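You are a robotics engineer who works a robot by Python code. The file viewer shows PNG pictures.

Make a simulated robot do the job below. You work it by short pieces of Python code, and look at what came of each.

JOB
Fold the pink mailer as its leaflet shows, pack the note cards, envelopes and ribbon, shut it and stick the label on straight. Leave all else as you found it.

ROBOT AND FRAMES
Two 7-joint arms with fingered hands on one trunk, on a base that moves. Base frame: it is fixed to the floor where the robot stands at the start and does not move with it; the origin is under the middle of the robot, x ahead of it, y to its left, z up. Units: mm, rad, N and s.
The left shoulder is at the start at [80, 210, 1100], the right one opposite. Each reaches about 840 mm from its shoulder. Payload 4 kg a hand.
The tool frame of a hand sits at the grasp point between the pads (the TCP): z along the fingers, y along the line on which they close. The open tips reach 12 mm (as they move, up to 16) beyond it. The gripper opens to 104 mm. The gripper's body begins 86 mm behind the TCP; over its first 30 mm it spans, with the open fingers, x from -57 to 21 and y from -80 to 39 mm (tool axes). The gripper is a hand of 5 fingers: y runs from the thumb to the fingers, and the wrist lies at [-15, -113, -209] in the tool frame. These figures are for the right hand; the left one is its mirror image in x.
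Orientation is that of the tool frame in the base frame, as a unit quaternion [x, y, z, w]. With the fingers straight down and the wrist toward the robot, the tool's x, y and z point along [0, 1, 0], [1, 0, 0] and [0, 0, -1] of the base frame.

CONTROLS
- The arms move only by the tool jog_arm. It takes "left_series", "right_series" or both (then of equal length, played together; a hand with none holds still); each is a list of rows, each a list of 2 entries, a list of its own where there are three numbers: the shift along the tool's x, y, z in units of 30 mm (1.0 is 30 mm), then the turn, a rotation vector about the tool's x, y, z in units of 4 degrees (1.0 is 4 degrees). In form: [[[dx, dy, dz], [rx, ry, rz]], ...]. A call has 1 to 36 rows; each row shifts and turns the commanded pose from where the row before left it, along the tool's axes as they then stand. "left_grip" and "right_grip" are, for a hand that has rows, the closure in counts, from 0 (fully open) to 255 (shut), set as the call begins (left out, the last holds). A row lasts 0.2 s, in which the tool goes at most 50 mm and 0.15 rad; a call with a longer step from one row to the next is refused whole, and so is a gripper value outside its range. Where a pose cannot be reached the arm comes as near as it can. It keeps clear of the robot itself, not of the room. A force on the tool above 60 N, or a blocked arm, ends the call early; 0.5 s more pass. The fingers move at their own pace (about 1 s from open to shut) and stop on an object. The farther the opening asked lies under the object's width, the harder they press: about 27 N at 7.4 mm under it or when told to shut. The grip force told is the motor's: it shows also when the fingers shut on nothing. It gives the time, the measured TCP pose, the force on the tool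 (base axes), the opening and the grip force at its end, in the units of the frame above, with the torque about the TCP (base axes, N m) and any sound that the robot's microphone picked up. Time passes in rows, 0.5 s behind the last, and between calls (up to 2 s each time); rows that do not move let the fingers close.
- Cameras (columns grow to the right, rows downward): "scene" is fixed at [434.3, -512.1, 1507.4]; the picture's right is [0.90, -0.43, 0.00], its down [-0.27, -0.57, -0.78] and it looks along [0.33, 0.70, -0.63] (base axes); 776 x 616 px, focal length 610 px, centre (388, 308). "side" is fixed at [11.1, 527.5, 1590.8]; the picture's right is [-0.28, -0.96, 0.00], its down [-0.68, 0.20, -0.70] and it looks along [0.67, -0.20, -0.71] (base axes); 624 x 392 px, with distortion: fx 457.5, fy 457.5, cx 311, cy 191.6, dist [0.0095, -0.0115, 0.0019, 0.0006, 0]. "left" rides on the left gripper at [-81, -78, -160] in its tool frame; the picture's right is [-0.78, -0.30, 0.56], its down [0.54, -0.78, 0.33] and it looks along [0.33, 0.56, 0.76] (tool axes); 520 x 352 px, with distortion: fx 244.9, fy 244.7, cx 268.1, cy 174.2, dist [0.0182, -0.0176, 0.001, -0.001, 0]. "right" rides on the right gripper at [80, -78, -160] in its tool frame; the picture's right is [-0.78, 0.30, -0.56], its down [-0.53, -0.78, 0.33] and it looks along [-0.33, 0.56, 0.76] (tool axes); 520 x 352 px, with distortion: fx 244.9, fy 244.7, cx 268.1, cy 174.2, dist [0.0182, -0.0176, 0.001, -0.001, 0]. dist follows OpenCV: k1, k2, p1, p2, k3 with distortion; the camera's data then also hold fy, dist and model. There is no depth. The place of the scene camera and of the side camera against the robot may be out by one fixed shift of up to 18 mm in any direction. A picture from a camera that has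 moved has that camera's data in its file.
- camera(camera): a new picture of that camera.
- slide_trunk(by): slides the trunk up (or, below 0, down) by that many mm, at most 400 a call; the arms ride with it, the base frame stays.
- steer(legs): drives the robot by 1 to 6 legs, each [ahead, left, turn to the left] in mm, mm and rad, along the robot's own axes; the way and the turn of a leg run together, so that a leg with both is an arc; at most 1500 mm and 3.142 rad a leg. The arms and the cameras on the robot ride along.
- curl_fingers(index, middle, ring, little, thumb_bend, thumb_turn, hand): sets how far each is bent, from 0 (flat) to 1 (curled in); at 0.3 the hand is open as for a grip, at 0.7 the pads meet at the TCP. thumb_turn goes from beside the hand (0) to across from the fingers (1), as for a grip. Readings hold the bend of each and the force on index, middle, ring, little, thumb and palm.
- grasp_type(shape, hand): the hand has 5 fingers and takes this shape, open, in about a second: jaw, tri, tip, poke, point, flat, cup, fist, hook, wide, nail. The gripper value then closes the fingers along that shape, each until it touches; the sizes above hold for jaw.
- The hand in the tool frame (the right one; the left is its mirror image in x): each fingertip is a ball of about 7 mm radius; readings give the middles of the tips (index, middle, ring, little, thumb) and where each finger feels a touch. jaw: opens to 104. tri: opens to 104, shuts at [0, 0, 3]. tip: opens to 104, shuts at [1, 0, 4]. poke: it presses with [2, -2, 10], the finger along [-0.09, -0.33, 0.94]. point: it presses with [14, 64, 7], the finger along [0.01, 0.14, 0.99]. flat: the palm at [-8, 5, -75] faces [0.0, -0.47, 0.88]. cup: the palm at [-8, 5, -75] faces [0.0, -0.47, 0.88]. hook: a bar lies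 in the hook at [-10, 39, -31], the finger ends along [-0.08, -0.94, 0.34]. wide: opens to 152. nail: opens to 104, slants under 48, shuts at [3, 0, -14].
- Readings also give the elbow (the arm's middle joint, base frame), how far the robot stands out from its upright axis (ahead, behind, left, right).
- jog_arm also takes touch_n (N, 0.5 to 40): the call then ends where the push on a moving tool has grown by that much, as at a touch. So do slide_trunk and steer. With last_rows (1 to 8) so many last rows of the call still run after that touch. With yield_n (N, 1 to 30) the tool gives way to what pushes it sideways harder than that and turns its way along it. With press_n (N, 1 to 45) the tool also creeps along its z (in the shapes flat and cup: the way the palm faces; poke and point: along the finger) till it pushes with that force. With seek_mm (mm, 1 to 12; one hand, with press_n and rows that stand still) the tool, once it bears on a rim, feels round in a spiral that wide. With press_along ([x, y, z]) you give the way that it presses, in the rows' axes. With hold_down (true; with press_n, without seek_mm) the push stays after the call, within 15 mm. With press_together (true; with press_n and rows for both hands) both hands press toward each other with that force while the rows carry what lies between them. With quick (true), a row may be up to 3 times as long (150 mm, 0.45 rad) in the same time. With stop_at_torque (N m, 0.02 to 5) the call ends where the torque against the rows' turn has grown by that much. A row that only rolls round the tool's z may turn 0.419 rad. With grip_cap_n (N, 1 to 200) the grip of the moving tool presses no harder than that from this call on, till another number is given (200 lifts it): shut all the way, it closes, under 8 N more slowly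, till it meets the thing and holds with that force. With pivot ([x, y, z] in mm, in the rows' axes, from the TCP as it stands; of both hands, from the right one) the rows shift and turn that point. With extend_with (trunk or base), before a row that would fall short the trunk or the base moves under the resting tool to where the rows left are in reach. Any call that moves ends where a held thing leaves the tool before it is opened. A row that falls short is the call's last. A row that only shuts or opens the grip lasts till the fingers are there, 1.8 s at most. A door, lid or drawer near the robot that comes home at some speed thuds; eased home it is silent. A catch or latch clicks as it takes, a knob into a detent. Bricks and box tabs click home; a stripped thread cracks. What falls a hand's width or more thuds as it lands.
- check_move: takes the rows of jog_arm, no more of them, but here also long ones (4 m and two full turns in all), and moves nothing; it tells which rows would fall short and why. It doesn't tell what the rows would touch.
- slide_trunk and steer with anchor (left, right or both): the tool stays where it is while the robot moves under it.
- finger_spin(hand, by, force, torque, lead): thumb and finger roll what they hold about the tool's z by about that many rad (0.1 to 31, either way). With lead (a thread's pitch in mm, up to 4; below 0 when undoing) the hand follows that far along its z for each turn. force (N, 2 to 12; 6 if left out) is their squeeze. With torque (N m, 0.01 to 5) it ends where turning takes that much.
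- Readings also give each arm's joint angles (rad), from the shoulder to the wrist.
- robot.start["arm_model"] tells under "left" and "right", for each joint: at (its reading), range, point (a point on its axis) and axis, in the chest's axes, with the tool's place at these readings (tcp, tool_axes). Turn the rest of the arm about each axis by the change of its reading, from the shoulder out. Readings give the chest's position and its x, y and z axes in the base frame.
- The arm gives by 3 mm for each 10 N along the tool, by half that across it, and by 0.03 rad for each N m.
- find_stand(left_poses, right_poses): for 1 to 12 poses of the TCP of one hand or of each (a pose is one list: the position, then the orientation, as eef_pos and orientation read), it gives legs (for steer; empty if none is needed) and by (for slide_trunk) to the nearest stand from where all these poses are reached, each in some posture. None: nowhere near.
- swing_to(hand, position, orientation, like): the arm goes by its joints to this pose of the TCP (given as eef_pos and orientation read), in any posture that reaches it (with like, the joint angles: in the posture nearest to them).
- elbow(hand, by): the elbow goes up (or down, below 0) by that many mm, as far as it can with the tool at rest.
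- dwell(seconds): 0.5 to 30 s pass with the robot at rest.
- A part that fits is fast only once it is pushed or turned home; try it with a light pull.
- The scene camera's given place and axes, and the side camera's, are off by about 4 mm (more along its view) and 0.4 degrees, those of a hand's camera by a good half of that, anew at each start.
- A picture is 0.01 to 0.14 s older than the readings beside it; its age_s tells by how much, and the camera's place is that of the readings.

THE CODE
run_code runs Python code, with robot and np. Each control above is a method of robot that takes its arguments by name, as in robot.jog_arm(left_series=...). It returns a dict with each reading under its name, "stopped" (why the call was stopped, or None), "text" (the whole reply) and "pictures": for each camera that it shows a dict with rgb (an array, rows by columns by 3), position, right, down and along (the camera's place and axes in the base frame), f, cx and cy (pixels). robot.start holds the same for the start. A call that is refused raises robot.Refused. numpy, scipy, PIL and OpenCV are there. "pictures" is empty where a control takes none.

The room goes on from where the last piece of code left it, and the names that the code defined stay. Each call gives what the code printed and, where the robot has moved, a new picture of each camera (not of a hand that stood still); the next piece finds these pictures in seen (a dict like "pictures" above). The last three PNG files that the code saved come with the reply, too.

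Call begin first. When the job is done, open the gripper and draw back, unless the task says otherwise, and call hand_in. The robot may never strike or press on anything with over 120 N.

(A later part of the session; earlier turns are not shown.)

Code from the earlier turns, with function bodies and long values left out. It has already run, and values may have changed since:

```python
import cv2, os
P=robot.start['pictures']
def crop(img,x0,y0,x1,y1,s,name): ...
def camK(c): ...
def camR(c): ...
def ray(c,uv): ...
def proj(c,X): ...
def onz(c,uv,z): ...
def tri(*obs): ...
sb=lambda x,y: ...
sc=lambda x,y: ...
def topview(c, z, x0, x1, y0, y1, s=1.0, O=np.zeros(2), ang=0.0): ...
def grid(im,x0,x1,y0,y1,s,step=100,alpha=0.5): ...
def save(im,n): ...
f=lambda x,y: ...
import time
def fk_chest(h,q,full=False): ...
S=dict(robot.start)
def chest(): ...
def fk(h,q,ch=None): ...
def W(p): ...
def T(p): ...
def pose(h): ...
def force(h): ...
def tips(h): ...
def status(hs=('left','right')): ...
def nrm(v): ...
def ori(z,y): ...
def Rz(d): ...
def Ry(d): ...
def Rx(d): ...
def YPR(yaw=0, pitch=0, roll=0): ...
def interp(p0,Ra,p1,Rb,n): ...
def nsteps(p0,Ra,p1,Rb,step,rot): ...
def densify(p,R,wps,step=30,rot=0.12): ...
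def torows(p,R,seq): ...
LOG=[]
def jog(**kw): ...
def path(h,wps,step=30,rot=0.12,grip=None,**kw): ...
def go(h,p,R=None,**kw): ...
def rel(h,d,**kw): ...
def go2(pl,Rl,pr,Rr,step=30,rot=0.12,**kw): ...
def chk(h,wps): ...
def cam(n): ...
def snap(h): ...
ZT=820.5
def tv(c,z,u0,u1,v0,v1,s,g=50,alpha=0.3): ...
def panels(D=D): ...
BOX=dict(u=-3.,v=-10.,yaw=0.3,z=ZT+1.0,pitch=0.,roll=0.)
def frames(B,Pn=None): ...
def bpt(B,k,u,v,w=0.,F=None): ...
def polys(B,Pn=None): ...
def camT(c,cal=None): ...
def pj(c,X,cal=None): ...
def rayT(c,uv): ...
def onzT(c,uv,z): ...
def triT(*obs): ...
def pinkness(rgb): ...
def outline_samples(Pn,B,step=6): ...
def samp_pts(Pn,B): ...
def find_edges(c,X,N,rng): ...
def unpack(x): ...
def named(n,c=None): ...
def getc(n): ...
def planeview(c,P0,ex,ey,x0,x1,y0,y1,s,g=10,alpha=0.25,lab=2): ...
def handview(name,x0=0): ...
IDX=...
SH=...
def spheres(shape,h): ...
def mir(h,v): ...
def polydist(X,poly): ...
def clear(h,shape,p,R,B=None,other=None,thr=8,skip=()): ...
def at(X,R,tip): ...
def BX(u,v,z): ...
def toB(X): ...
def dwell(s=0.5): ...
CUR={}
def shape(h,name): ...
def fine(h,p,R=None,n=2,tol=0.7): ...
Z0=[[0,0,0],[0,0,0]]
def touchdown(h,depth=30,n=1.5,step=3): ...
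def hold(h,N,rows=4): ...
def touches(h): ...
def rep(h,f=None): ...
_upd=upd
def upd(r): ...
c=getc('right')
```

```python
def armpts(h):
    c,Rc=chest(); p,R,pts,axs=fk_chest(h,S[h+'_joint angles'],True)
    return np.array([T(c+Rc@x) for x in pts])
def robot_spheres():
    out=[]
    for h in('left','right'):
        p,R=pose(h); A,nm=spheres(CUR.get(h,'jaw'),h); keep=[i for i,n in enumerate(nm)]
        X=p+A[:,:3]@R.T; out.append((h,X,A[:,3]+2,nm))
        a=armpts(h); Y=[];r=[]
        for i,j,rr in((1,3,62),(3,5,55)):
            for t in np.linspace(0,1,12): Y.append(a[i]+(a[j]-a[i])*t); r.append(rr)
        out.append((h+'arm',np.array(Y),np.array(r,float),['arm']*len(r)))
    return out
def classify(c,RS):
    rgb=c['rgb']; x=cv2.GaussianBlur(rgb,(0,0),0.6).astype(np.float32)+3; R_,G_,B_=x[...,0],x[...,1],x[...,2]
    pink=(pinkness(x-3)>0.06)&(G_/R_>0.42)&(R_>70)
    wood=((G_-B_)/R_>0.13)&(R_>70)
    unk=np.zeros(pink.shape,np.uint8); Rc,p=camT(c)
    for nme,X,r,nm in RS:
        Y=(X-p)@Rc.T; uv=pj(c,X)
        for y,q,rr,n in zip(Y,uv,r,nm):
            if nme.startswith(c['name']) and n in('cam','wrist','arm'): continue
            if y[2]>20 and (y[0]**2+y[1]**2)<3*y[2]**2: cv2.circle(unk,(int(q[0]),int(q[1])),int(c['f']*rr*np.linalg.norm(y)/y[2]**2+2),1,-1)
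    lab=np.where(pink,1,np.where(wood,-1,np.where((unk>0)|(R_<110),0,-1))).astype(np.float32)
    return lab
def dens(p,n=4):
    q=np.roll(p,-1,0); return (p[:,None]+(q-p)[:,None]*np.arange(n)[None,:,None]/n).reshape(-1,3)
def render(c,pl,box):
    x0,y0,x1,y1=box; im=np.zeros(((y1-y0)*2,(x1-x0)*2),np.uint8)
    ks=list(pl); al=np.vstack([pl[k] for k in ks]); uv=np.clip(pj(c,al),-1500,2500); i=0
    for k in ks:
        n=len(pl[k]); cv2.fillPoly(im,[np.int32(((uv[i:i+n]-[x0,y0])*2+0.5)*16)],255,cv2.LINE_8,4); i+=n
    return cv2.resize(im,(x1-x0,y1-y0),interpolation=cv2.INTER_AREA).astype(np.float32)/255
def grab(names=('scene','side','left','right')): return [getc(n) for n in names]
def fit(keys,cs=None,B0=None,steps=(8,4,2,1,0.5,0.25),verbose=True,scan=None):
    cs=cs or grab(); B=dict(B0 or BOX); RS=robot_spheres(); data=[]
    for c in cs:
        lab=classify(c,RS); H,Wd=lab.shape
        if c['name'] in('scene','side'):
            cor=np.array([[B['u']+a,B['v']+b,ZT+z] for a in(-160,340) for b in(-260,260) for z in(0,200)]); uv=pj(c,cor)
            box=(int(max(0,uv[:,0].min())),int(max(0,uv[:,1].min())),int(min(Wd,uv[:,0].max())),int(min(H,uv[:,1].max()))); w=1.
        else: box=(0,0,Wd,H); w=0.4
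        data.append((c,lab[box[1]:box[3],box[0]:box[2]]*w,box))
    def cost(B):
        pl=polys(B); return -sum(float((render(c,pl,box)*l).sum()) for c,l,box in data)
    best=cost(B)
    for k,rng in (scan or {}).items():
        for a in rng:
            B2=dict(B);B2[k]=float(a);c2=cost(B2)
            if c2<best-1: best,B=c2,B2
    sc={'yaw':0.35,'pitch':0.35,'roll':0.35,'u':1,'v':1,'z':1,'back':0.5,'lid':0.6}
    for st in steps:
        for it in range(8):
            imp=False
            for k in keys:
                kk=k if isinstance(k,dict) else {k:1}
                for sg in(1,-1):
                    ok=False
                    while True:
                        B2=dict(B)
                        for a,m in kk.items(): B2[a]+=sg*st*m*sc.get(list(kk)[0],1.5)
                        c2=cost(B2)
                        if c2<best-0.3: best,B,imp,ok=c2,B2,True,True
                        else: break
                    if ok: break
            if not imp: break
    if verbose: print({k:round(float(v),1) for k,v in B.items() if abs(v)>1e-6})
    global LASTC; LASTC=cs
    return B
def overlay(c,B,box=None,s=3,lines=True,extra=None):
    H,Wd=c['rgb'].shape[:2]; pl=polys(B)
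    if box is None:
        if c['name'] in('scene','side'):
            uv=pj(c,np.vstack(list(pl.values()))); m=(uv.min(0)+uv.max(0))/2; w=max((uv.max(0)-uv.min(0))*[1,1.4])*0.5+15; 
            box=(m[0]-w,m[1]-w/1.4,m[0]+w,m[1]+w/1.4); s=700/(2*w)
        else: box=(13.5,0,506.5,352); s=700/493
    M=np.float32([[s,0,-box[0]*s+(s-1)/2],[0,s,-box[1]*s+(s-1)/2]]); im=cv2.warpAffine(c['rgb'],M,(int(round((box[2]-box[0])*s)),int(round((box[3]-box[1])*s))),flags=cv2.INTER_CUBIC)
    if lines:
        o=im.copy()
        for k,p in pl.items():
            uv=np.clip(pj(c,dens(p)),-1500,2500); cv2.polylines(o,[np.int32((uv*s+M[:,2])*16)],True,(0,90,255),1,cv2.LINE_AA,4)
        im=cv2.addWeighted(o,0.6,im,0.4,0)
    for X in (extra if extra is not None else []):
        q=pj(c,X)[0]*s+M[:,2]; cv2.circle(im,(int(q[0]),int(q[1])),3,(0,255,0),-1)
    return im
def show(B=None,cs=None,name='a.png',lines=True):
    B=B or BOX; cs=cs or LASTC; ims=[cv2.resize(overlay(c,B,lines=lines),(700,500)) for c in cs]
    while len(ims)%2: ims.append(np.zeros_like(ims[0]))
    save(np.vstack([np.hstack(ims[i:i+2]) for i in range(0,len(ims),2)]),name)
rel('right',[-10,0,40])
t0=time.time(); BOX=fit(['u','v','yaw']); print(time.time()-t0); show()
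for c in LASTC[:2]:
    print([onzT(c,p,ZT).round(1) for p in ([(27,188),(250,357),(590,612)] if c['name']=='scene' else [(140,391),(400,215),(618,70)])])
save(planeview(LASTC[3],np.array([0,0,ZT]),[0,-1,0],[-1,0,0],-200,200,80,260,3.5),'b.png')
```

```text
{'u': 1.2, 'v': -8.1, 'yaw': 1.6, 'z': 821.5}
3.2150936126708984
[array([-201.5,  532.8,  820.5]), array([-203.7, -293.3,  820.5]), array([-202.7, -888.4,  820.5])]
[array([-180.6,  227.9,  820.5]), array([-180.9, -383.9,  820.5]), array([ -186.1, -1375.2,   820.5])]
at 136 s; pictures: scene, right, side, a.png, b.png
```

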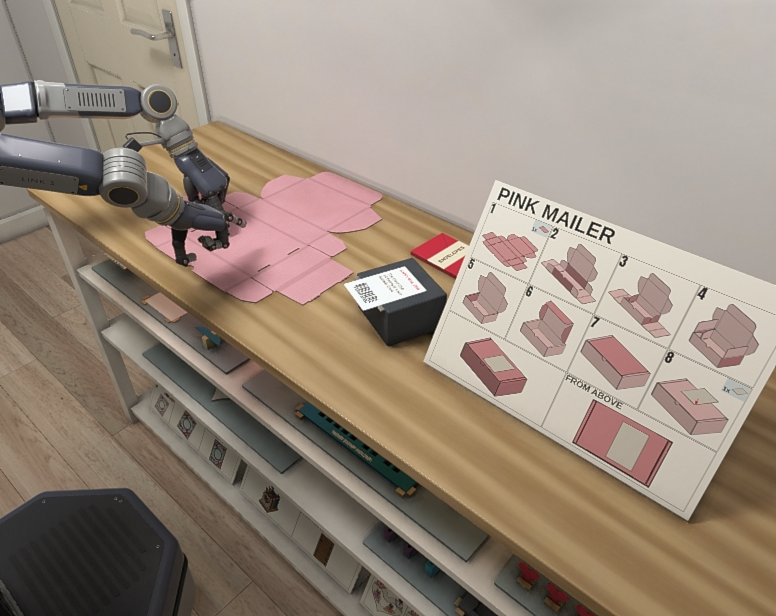

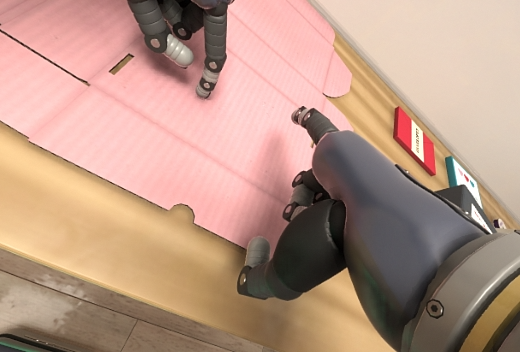

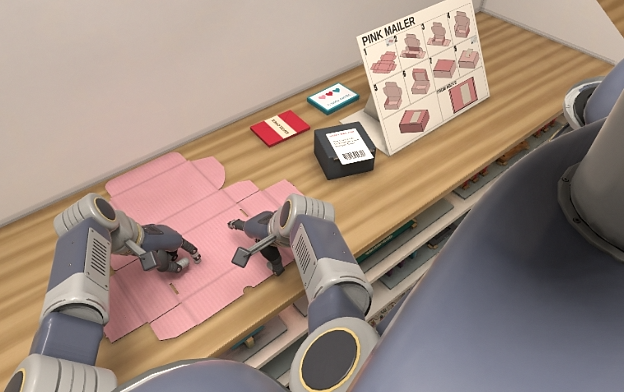

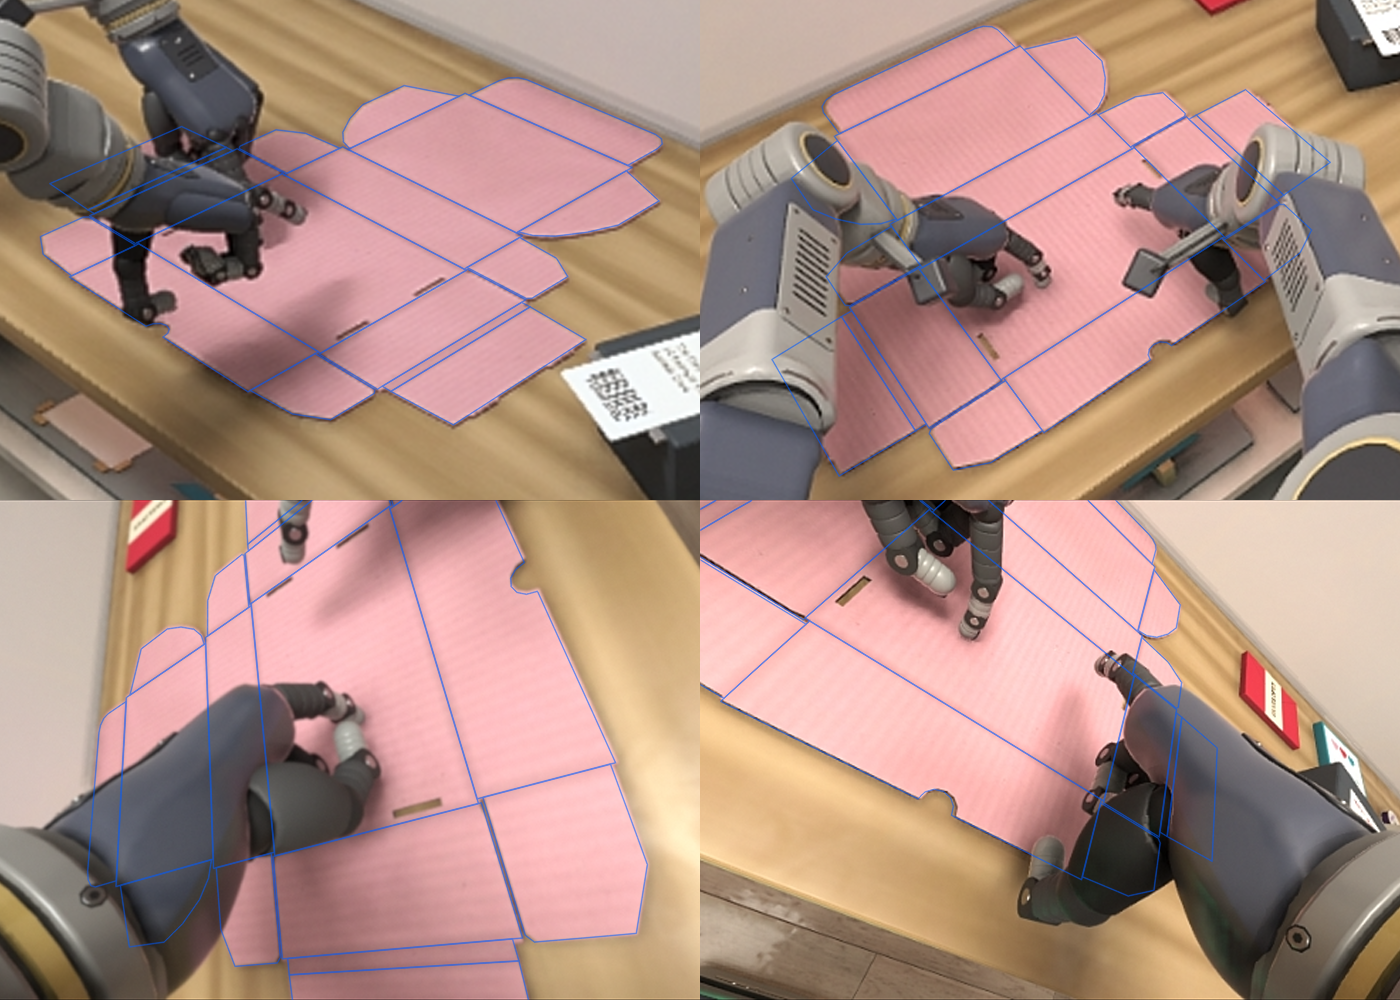

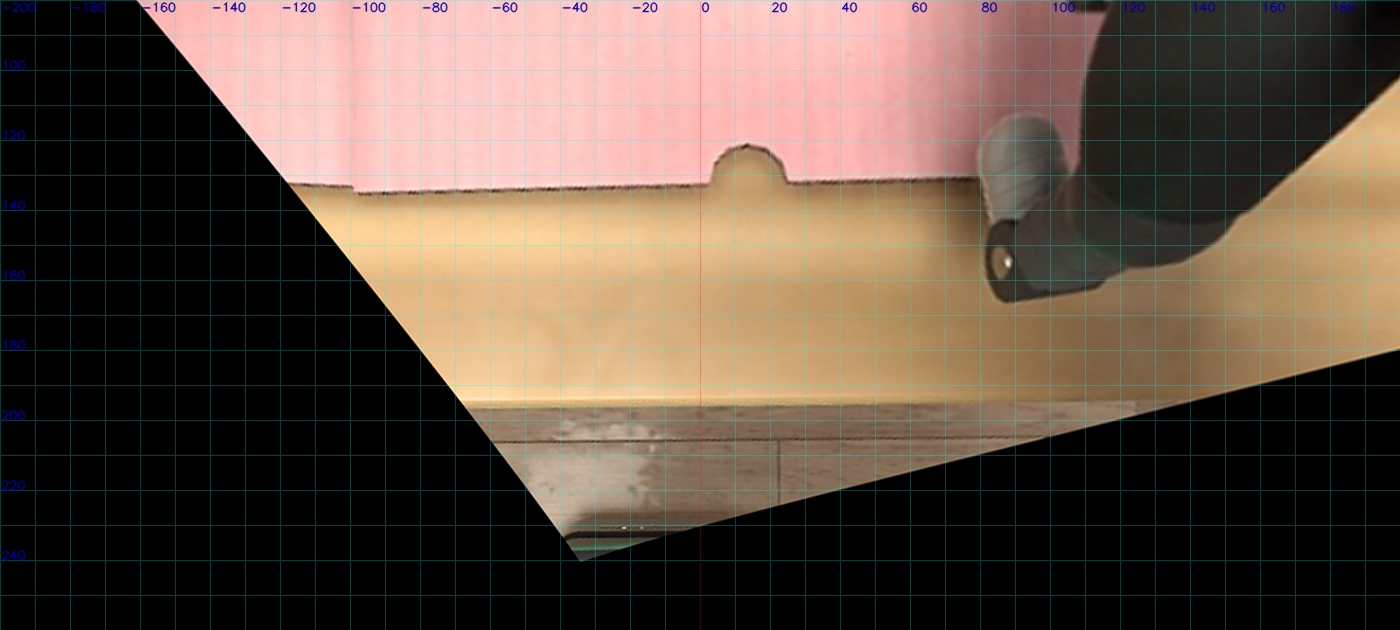

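```python
rel('right',[0,-30,40]); shape('right','point')
RR=YPR(45,-10); tr=np.array(S['right_fingertips'][0]); pr=at(BX(-15,-80,9),RR,tr)
print(clear('right','point',pr,RR,BOX,('left','point',*pose('left'))))
go('right',pr+[0,0,30],RR,step=25); fine('right',pr+[0,0,12],RR)
touchdown('right'); rep('right'); hold('right',5); rep('right')
hold('left',5); rep('left')
a,A=pose('left'); b,Bq=pose('right'); d=np.array([-96,38,0.])
go2(a+d*0.3,A,b+d*0.3+[-1,0,0],Bq,step=8); rep('left');rep('right')
BOX['u']+=d[0]*0.3; BOX['v']+=d[1]*0.3
BOX=fit(['u','v','yaw']); show()
```

```text
{'table': ('idx2', 0.1), 'base': ('idx2', -1.8)}
STOPPED stopped in row 6 (right hand): the force on the tool changed by as much as was asked; the commanded pose now lies on the row's line, as far along as the tool got
right idx [-16.3 -81.3   8.5] thb [-37.5 -96.6  40.3] F [-0.6  0.1  0.2] ff [0.9, 0.0, 0.1, 0.0, 0.1, 0.0] touch [[12.3, 66.5, 4.8], None, None, None, None]
right idx [-15.4 -80.1   8. ] thb [-37.2 -96.7  40.3] F [-1.7 -1.9  4.5] ff [4.6, 0.1, 0.1, 0.1, 0.0, 0.0] touch [[13.2, 66.7, 6.1], None, None, None, None]
left idx [-13.4  39.2   8.8] thb [-23.1  64.6  40.3] F [1.7 1.2 4.5] ff [5.6, 0.0, 0.0, 0.0, 0.1, 0.0] touch [[-13.4, 68.1, 5.3], None, None, None, None]
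left idx [-43.8  54.2  10.6] thb [-53.4  79.   41.5] F [0.  0.  2.3] ff [2.2, 0.0, 0.1, 0.0, 0.0, 0.0] touch [[-11.2, 66.7, 5.5], None, None, None, None]
right idx [-44.3 -68.2   9.7] thb [-65.9 -84.2  41.3] F [1.  0.9 3.7] ff [3.7, 0.0, 0.0, 0.0, 0.0, 0.1] touch [[14.0, 68.0, 5.5], None, None, None, None]
{'u': 1.4, 'v': -9.2, 'yaw': 1.8, 'z': 821.5}
at 148 s; pictures: scene, right, left, side, a.png
```

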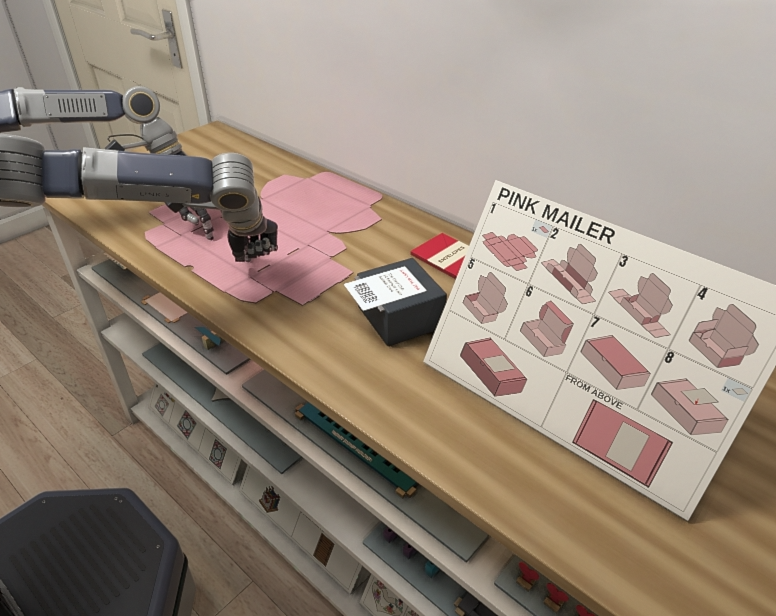

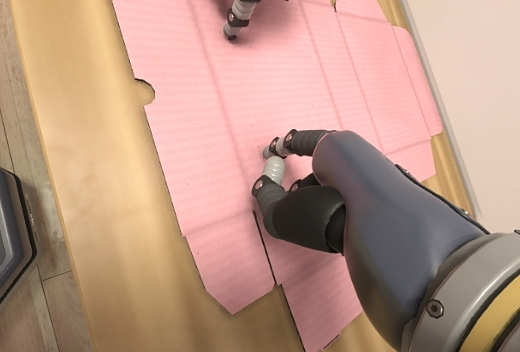

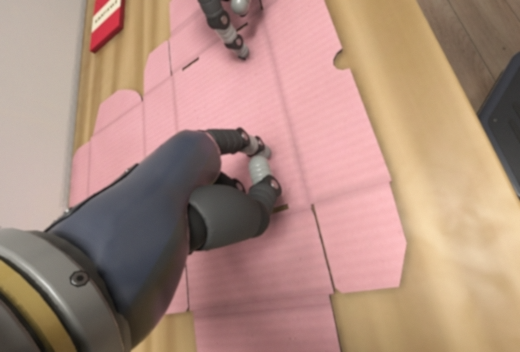

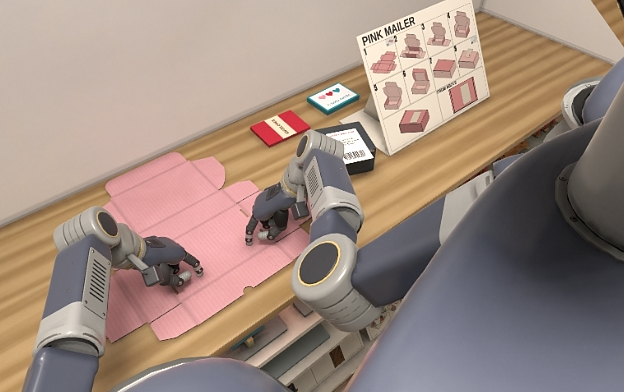

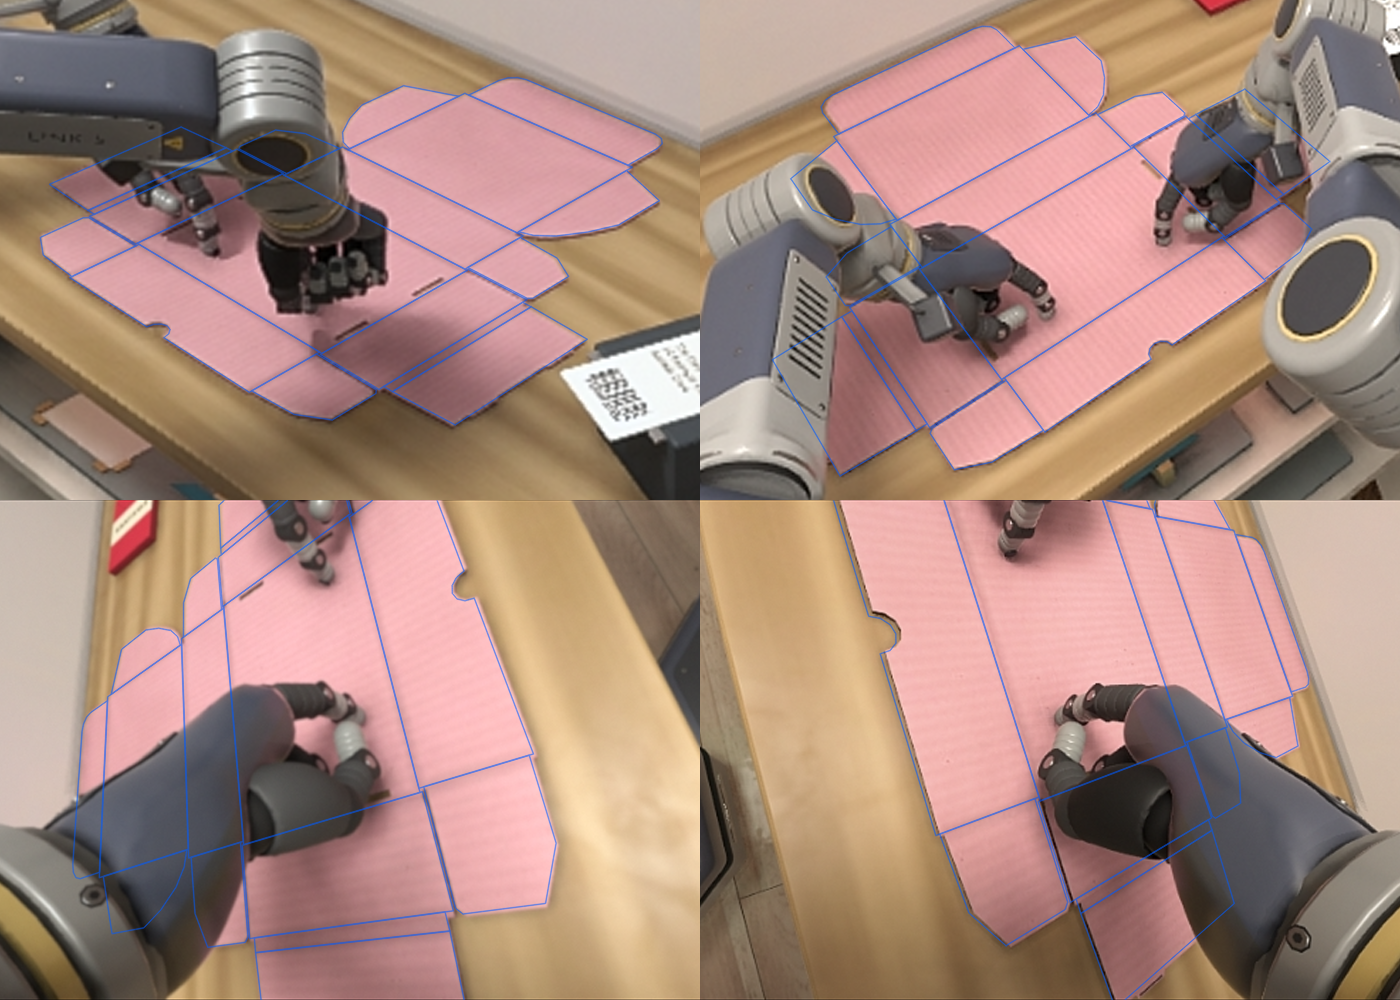

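```python
def toolpt(h,f=0): return np.array(S[h+'_fingertips'][f])
a,A=pose('left'); b,Bq=pose('right'); go2(a+[0,0,20],A,b+[0,0,20],Bq)
RL=YPR(-40,14); RR=YPR(40,14)
pl=at(BX(0,70,9),RL,toolpt('left')); pr=at(BX(0,-70,9),RR,toolpt('right'))
print(clear('right','point',pr,RR,BOX,('left','point',pl,RL),thr=15))
go2(pl+[0,0,15],RL,pr+[0,0,15],RR,step=20)
for h in('left','right'):
    touchdown(h); hold(h,4); rep(h); print(S[h+'_fingertips'][0])
a,A=pose('left'); b,Bq=pose('right'); d=np.array([-20,8,0.])
go2(a+d,A,b+d,Bq,step=5); rep('left');rep('right')
BOX=fit(['u','v','yaw'])
```

```text
{'table': ('idx2', -1.2), 'base': ('idx2', -3.1), 'sideR': ('thb1', 13.5)}
STOPPED stopped in row 7 (left hand): the force on the tool changed by as much as was asked; the commanded pose now lies on the row's line, as far along as the tool got
left idx [-1.1 70.5  8.6] thb [-30.5  92.5  25.6] F [ 0.  -0.2  3.3] ff [3.2, 0.1, 0.0, 0.1, 0.1, 0.0] touch [[-14.1, 61.6, 4.3], None, None, None, None]
[-14.2, 62.6, -1.4]
STOPPED stopped in row 7 (right hand): the force on the tool changed by as much as was asked; the commanded pose now lies on the row's line, as far along as the tool got
right idx [  1.9 -72.    6.9] thb [-29.2 -92.9  25.4] F [ 0.5 -0.8  2.1] ff [2.4, 0.1, 0.1, 0.0, 0.0, 0.0] touch [[14.5, 62.1, 4.6], None, None, None, None]
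[14.5, 62.4, 0.4]
left idx [-19.2  78.1   6.4] thb [-49.2 100.   24.9] F [ 0.8 -0.3  4.7] ff [5.1, 0.0, 0.0, 0.1, 0.0, 0.1] touch [[-13.7, 60.8, 4.0], None, None, None, None]
right idx [-19.  -64.5   6.7] thb [-50.2 -85.4  25.2] F [ 1.3 -0.3  3.2] ff [3.1, 0.1, 0.0, 0.0, 0.0, 0.1] touch [[14.3, 61.4, 4.8], None, None, None, None]
{'u': -3.1, 'v': -7.2, 'yaw': 1.8, 'z': 821.5}
at 159 s; pictures: scene, right, left, side
```

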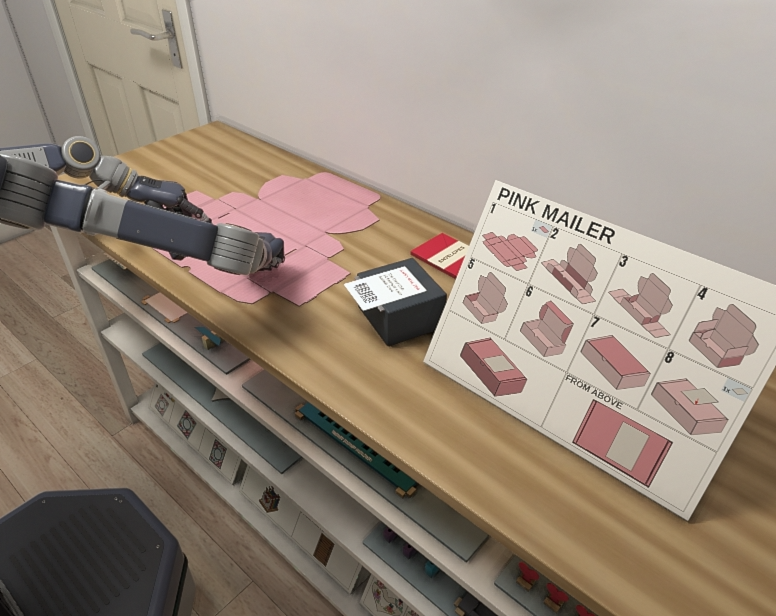

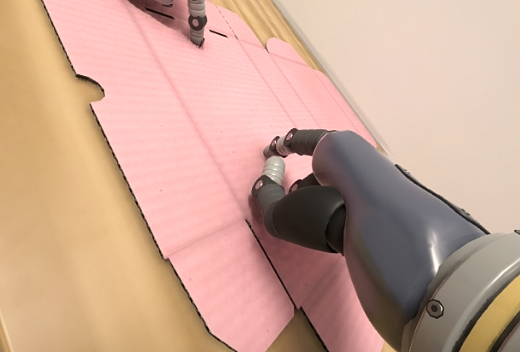

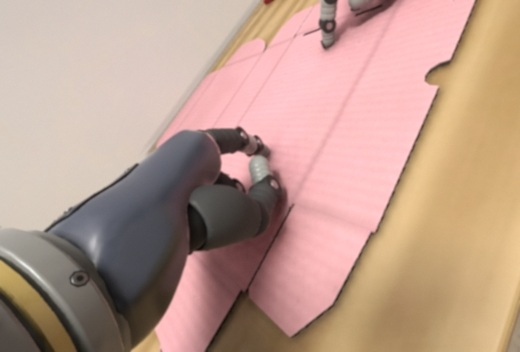

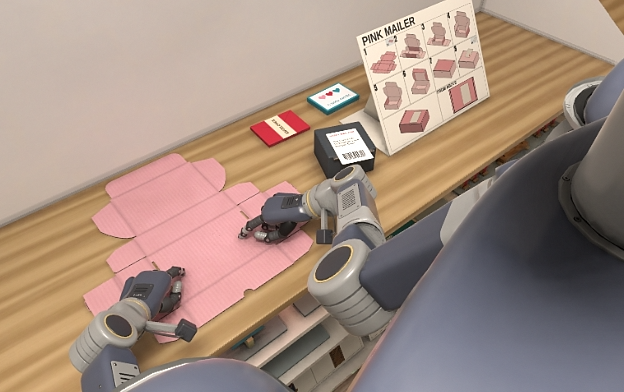

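```python
a,A=pose('left'); b,Bq=pose('right'); go2(a+[0,0,25],A,b+[0,0,25],Bq)
RL=YPR(-15,-5); RR=YPR(15,-5)
pl=at(BX(82,212,7),RL,IDX['point'][3]*np.array([-1,1,1])); pr=at(BX(82,-212,7),RR,IDX['point'][3])
print(pl,pr,clear('right','point',pr,RR,BOX,('left','point',pl,RL),thr=15))
s0=named('scene',P['scene']); s1=named('side',P['side'])
for n,a_,b_ in (('label FL',(856,538),(1088,419)),('label FR',(933,643),(1217,392)),('label BR',(1187,563),(1141,274)),('label BL',(1100,463),(1022,292)),('pr top BL',(1130,432),(977,283)),('pr top BR',(1266,577),(1155,246)),('pr bot FR',(1035,783),(1215,438))):
    print(n,triT((s0,sb(*a_)),(s1,sc(*b_))))
```

```text
[ 19.67 235.36 835.3 ] [  32.77 -244.61  835.3 ] {'table': ('idx2', 0.0), 'innerR': ('idx2', 8.0)}
label FL (array([ -32.91, -336.68,  894.23]), array([0.2, 0.2]))
label FR (array([ -61.89, -408.5 ,  895.32]), array([0.2, 0.2]))
label BR (array([  44.98, -448.64,  895.38]), array([0., 0.]))
label BL (array([  73.14, -377.98,  897.66]), array([1., 1.]))
pr top BL (array([ 104.12, -367.77,  892.02]), array([0.2, 0.2]))
pr top BR (array([  61.86, -476.37,  893.41]), array([0.2, 0.2]))
pr bot FR (array([ -37.56, -440.36,  824.36]), array([0.6, 0.6]))
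at 160 s; pictures: scene, right, left, side
```

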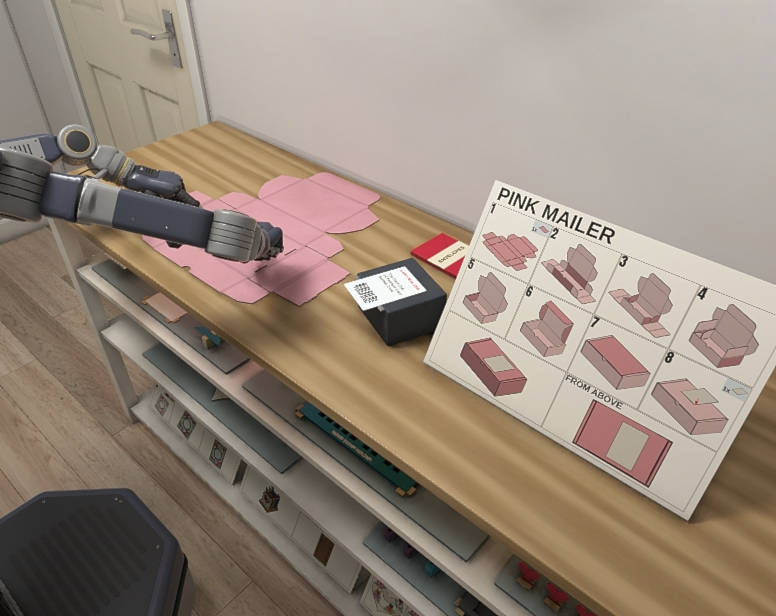

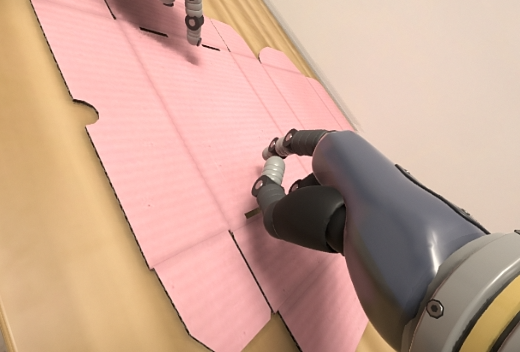

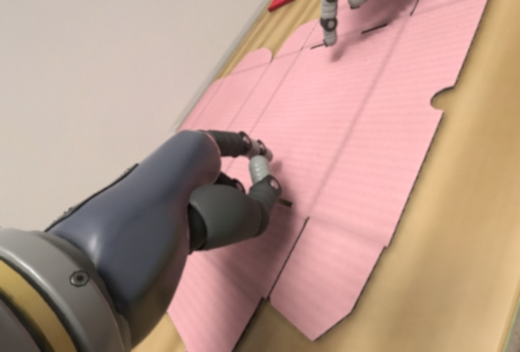

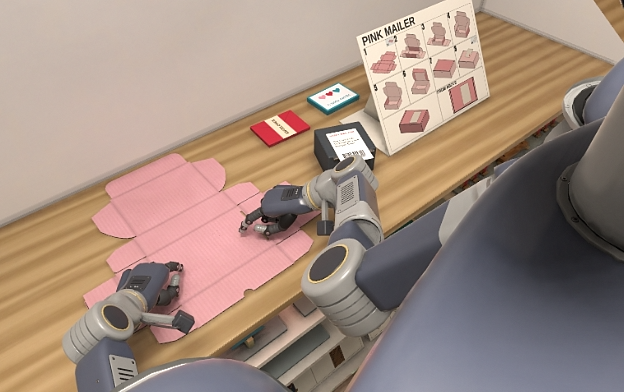

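```python
OBS={'printer':(np.array([22,-398,858.]),Rz(-21),np.array([78,58,38.]))}
_lR=Ry(29.7); OBS['leaflet']=(np.array([48,-716,955.]),_lR,np.array([4,211,150.])); OBS['stand']=(np.array([75,-716,880.]),np.eye(3),np.array([100,211,60.]))
_clear=clear
def clear(h,shape,p,R,B=None,other=None,thr=8,skip=()):
    out=_clear(h,shape,p,R,B,other,thr,skip)
    A,nm=spheres(shape,h); X=p+A[:,:3]@R.T
    for k,(c,Ro,hs) in OBS.items():
        d=np.linalg.norm(np.maximum(np.abs((X-c)@Ro)-hs,0),axis=1)-A[:,3]; i=int(np.argmin(d))
        if d[i]<thr+15: out[k]=(nm[i],round(float(d[i]),1))
    return out
print(clear('right','point',pr,RR,BOX,thr=25))
go2(pl+[0,0,25],RL,pr+[0,0,25],RR,step=20)
fine('left',pl+[0,0,10],RL); fine('right',pr+[0,0,10],RR)
for h in('left','right'):
    touchdown(h); rep(h)
a,A=pose('left'); b,Bq=pose('right'); d=np.array([-35,8,0.])
def down(h): return list(map(float,pose(h)[1].T@np.array([0,0,-1.])))
go2(a+d,A,b+d,Bq,step=4,press_n=2,press_along=down('right')); rep('left');rep('right')
BOX=fit(['u','v','yaw'])
```

```text
{'table': ('idx2', 0.0), 'spineR': ('idx2', 23.7), 'innerR': ('idx2', 8.0)}
STOPPED stopped in row 8 (left hand): the force on the tool changed by as much as was asked; the commanded pose now lies on the row's line, as far along as the tool got
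left idx [ 85.4 208.4   6.8] thb [ 56.3 212.6  35.7] F [-1.  -0.1  1.2] ff [0.8, 0.0, 0.0, 0.0, 0.0, 0.1] touch [[-14.5, 63.1, 6.0], None, None, None, None]
STOPPED stopped in row 7 (right hand): the force on the tool changed by as much as was asked; the commanded pose now lies on the row's line, as far along as the tool got
right idx [  85.6 -212.1    5.2] thb [  56.6 -215.1   35. ] F [0.5 1.3 0. ] ff [0.5, 0.0, 0.0, 0.1, 0.1, 0.1] touch [[13.1, 63.4, 6.1], None, None, None, None]
left idx [ 49.7 219.3   4. ] thb [ 21.4 223.5  34.1] F [0.9 0.4 3.2] ff [3.6, 0.0, 0.0, 0.0, 0.0, 0.0] touch [[-15.4, 64.7, 5.8], None, None, None, None]
right idx [  51.5 -202.8    5.8] thb [  21.8 -206.7   35.2] F [ 1.9 -0.   3.1] ff [3.4, 0.0, 0.1, 0.1, 0.1, 0.0] touch [[13.7, 65.4, 4.8], None, None, None, None]
{'u': -25.6, 'v': -6.2, 'yaw': 2.1, 'z': 821.5}
at 172 s; pictures: scene, right, left, side
```

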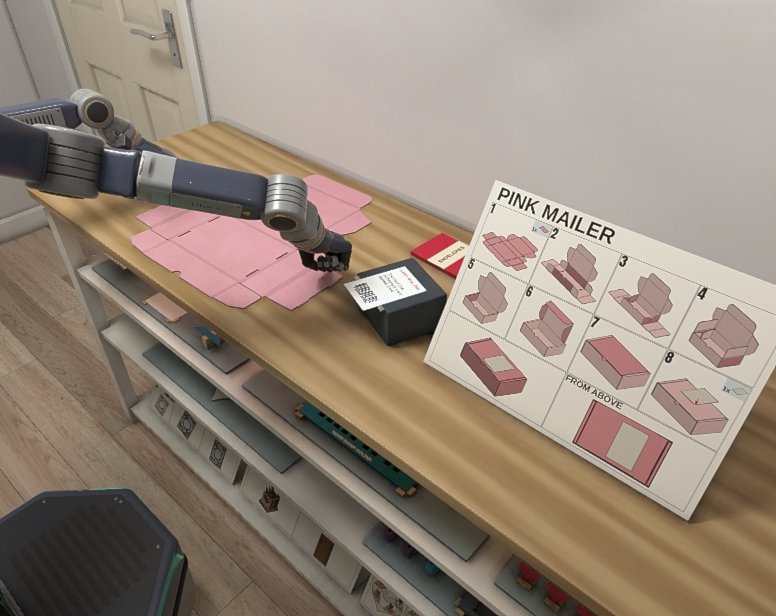

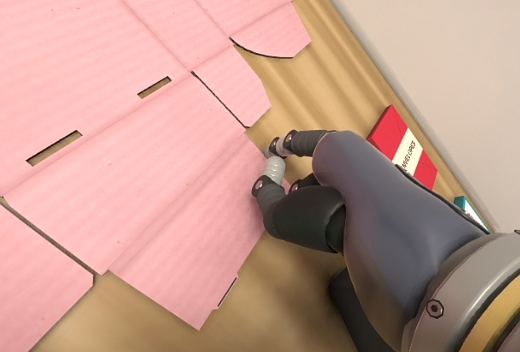

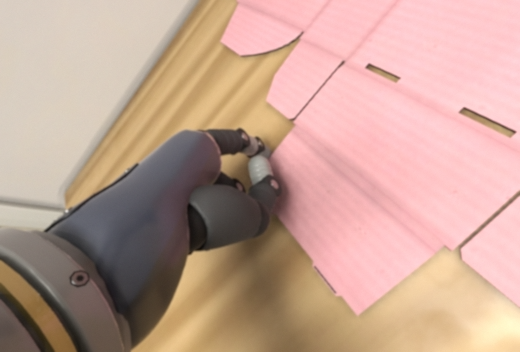

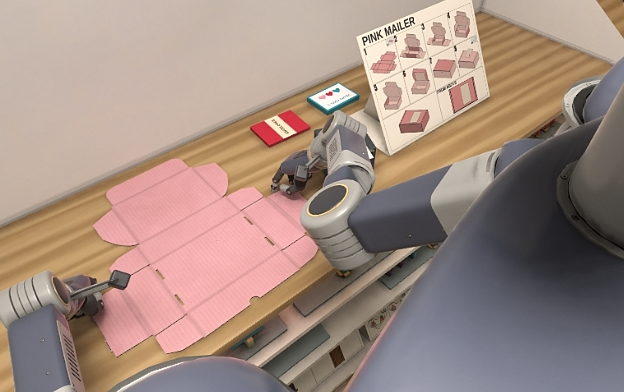

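```python
a,A=pose('left'); b,Bq=pose('right')
go2(a+[-66,0,0],A,b+[-81,0,0],Bq,step=5,press_n=2,press_along=down('right')); rep('left');rep('right')
a,A=pose('left'); b,Bq=pose('right'); go2(a+[4,0,60],A,b+[4,0,60],Bq,step=15)
BOX['u']-=73; BOX['yaw']=0
BOX=fit(['u','v','yaw','front']); show()
```

```text
left idx [  8.7 220.    5. ] thb [-19.3 223.6  34.8] F [ 1.3 -0.2  0.9] ff [1.7, 0.0, 0.1, 0.1, 0.0, 0.0] touch [[-14.1, 64.2, 5.4], None, None, None, None]
right idx [  -8.  -202.9    5.3] thb [ -37.7 -206.5   34.8] F [ 0.6 -0.3  1.2] ff [1.7, 0.1, 0.1, 0.1, 0.1, 0.0] touch [[14.4, 63.4, 5.0], None, None, None, None]
{'u': -101.1, 'v': -4.7, 'z': 821.5, 'front': 0.8}
at 178 s; pictures: scene, right, left, side, a.png
```

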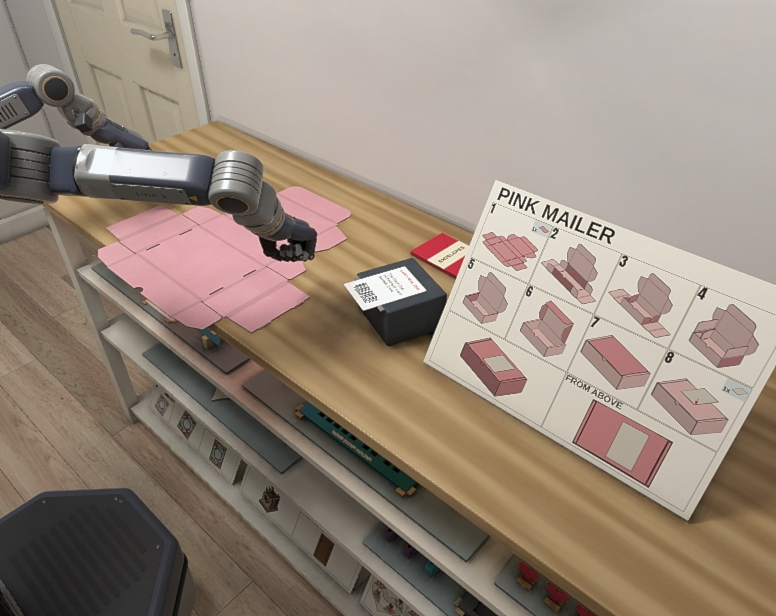

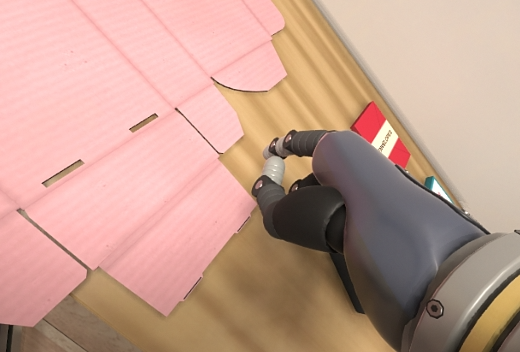

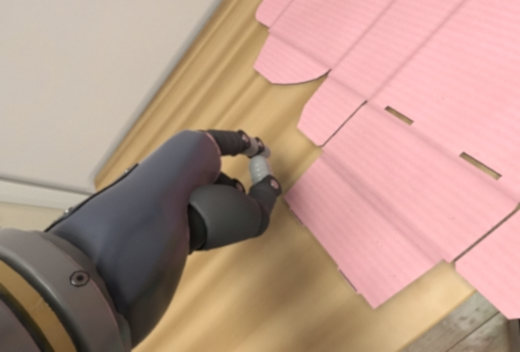

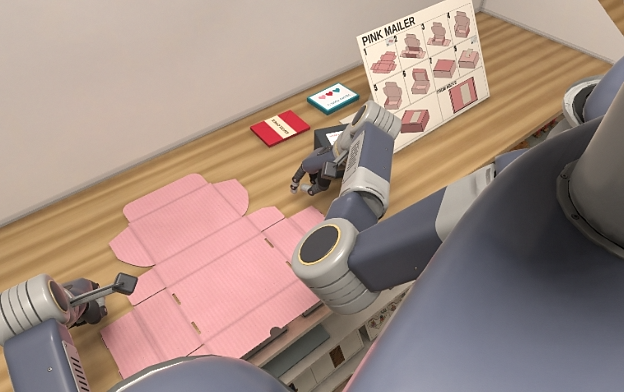

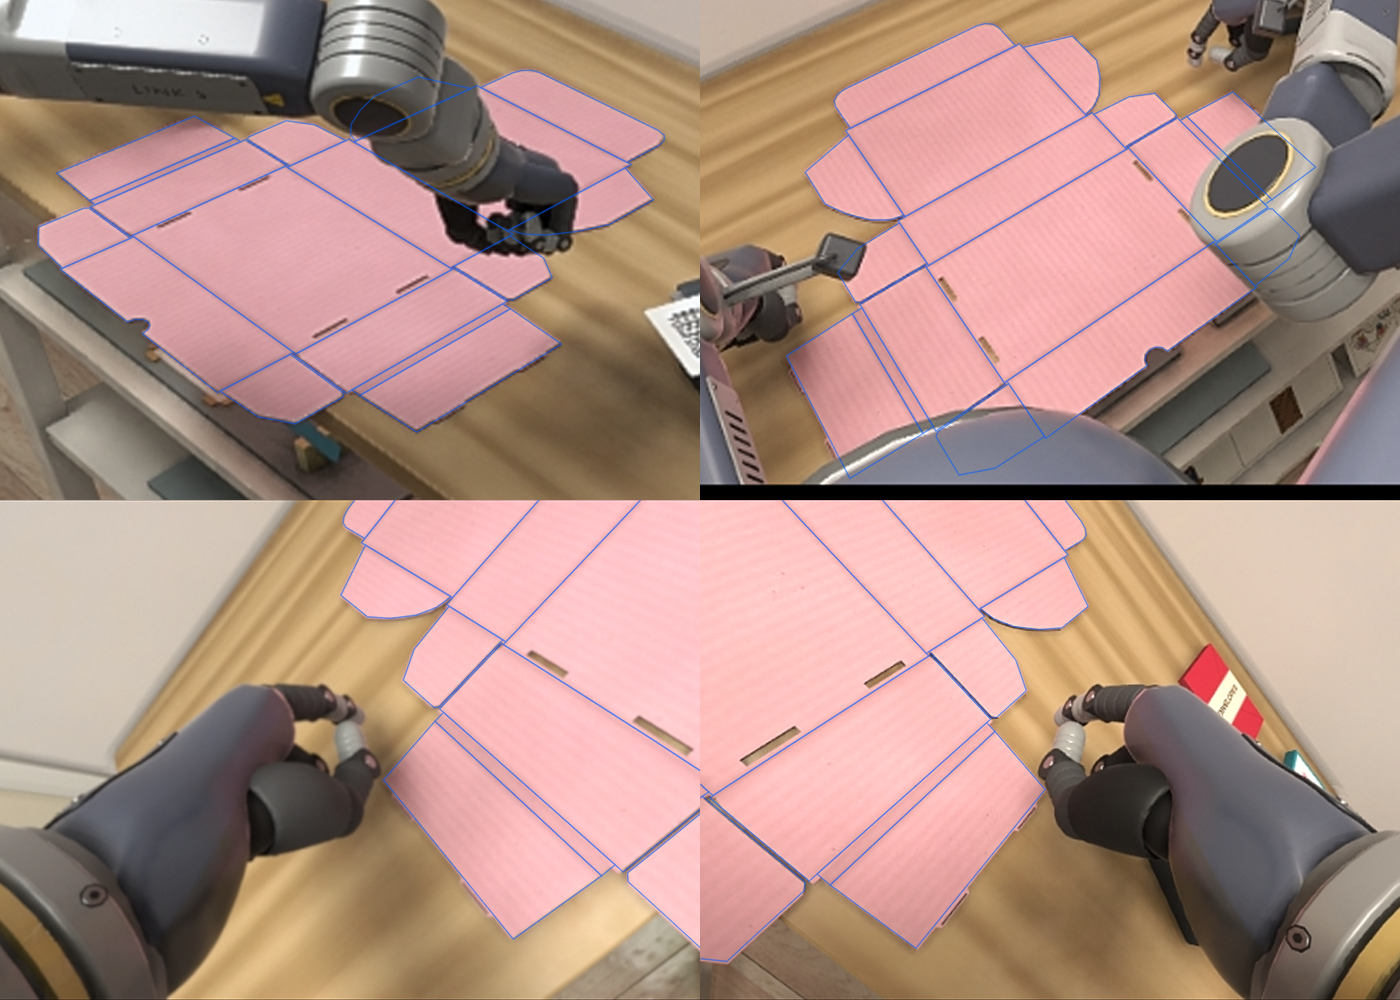

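```python
def tipof(h,shp,f='idx'): return mir(h,SH[shp][f][3])
def foldplan(h,shp,k,uv,angs,Rf,B=None,f='idx',r=7.9,side=-1,extra=None):
    B=dict(B or BOX); out=[]
    for a in angs:
        B[k]=a
        if extra: B.update(extra(a))
        q=uv(a) if callable(uv) else uv
        X=bpt(B,k,q[0],q[1],side*r); R=Rf(a) if callable(Rf) else Rf
        out.append((at(X,R,tipof(h,shp,f)),R,dict(B),a))
    return out
def review(h,shp,plan,other=None,thr=6,skip=()):
    for p,R,B,a in plan: print(round(a),p.round(0),clear(h,shp,p,R,B,other,thr,skip))
def lerp(x,xs,ys): return float(np.interp(x,xs,ys))
RL=YPR(-75,-5); pl=at(BX(-8,40,8.5),RL,tipof('left','point'))
Rf=lambda a: YPR(lerp(a,[0,90],[35,25]),lerp(a,[0,30,90,125],[25,20,-3,-12]))
plan=foldplan('right','long2','front',lambda a:(-72-lerp(a,[0,60],[52,46]),-30),[-12,0,15,30,45,60,75,90,105,120,130],Rf)
review('right','long2',plan,('left','point',pl,RL))
for a in(90,110,120,130):
    B=dict(BOX,front=a); print(a,clear('left','point',pl,RL,B))
pre=(plan[0][0]+[-50,-20,0],plan[0][1])
print(chk('right',[(pre[0]+[0,0,130],pre[1]),pre]+[(p,R) for p,R,_,_ in plan]))
```

```text
-12 [-279.  -89.  739.] {'front': ('idx1', -7.3)}
0 [-282.  -89.  749.] {'front': ('idx1', -4.9)}
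15 [-284.  -89.  766.] {'front': ('idx1', -2.7)}
30 [-284.  -88.  782.] {'front': ('idx2', 0.0)}
45 [-283.  -89.  801.] {'front': ('idx2', 0.0)}
60 [-279.  -89.  818.] {'front': ('idx2', -0.0)}
75 [-273.  -89.  834.] {'front': ('idx2', 0.0)}
90 [-265.  -87.  847.] {'front': ('idx2', 0.0)}
105 [-254.  -88.  855.] {'front': ('idx2', -0.0)}
120 [-243.  -88.  859.] {'front': ('idx2', -0.0)}
130 [-235.  -88.  857.] {'front': ('idx2', 0.0)}
90 {'table': ('idx2', 1.5), 'base': ('idx2', -0.4)}
110 {'table': ('idx2', 1.5), 'base': ('idx2', -0.4)}
120 {'table': ('idx2', 1.5), 'base': ('idx2', -0.4), 'front': ('thb1', 7.9)}
130 {'table': ('idx2', 1.5), 'base': ('idx2', -0.4), 'front': ('thb1', -0.1), 'earFL': ('thb1', 6.1)}
every row is in reach
right fingertips at the last pose, as now bent (base frame): [[470.0, 441.0, 843.0], [449.0, 384.0, 914.0], [461.0, 373.0, 920.0], [470.0, 365.0, 924.0], [451.0, 424.0, 876.0]]
at 178 s; pictures: scene, side
```

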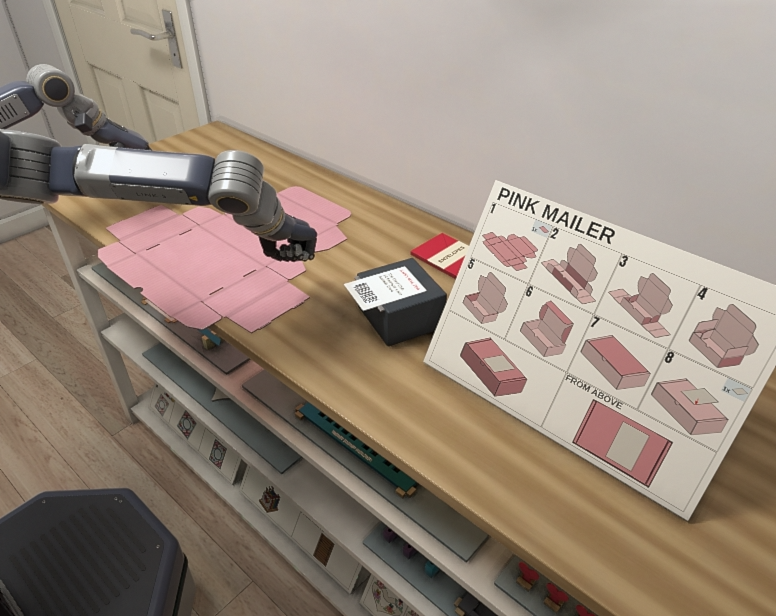

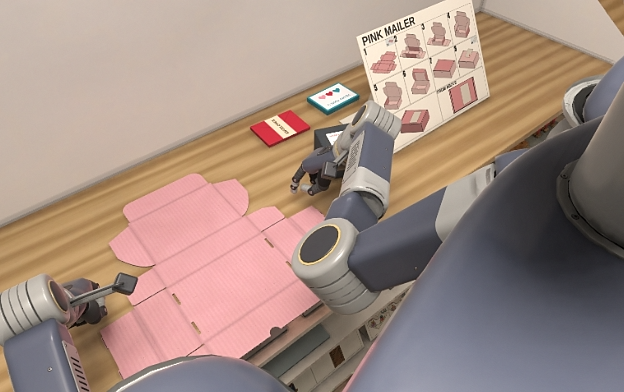

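```python
rel('right',[0,0,50]); shape('right','long2')
go('left',pl+[0,0,60],RL,step=25); fine('left',pl+[0,0,12],RL); touchdown('left'); hold('left',9); rep('left')
path('right',[(pre[0]+[0,-40,180],pre[1]),pre],step=25); status(['right'])
go('right',plan[0][0],plan[0][1],step=10); rep('right')
for p,R,B,a in plan[1:6]:
    go('right',p,R,step=6,rot=0.06); print(a,end=' '); rep('right')
BOX['front']=60
BOX=fit(['u','v','yaw','front','earFL','earFR']); show()
```

```text
STOPPED stopped in row 7 (left hand): the force on the tool changed by as much as was asked; the commanded pose now lies on the row's line, as far along as the tool got
left idx [-4.5 34.3  8.3] thb [-15.3  62.1  37.2] F [-1.1  3.3  9.7] ff [9.8, 0.0, 0.1, 0.0, 0.0, 0.0] touch [[-13.9, 67.1, 4.8], None, None, None, None]
right p [-329.  -111.1  741.5] z [ 0.35  0.25 -0.9 ] y [0.74 0.52 0.43] F [-0.3  0.  -0.1] ff [0.0, 0.0, 0.1, 0.0, 0.1, 0.0] w 85.9 q [-0.04 -0.63  0.1   1.46  1.83 -0.62 -2.17]
t 197.3 stopped None
right idx [-123.4  -28.5  -21.8] thb [-198.7  -90.7  -48.3] F [ 0.3 -0.7 -0.5] ff [0.1, 0.1, 0.0, 0.0, 0.0, 0.1] touch None
0 right idx [-124.8  -29.8   -9.8] thb [-200.1  -91.7  -37. ] F [-2.3  0.1 -1.7] ff [1.7, 0.0, 0.0, 0.0, 0.0, 0.0] touch [[10.0, 88.9, -41.5], None, None, None, None]
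15 right idx [-123.5  -33.4   -2.4] thb [-201.3  -91.2  -21.6] F [-1.2 -1.6 -2.4] ff [3.2, 0.1, 0.1, 0.0, 0.0, 0.0] touch [[6.4, 85.6, -33.7], None, None, None, None]
30 right idx [-120.3  -32.8   15.6] thb [-200.8  -89.3   -2. ] F [-2.  -1.5 -3.8] ff [4.6, 0.0, 0.0, 0.1, 0.0, 0.1] touch [[10.3, 93.9, -36.3], None, None, None, None]
45 right idx [-118.2  -27.7   18.5] thb [-195.   -84.7   20.5] F [-2.9 -0.5 -3.1] ff [4.6, 0.1, 0.0, 0.1, 0.1, 0.0] touch [[12.8, 88.1, -24.9], None, None, None, None]
60 right idx [-104.7  -30.1   32.8] thb [-187.9  -86.7   35. ] F [-2.2 -2.  -3.9] ff [5.1, 0.0, 0.0, 0.0, 0.0, 0.1] touch [[12.2, 98.2, -30.4], None, None, None, None]
{'u': -99.1, 'v': -6.7, 'yaw': 7.7, 'z': 821.5, 'front': 58.5, 'earFL': 3.0, 'earFR': 3.0}
at 207 s; pictures: scene, right, left, side, a.png
```

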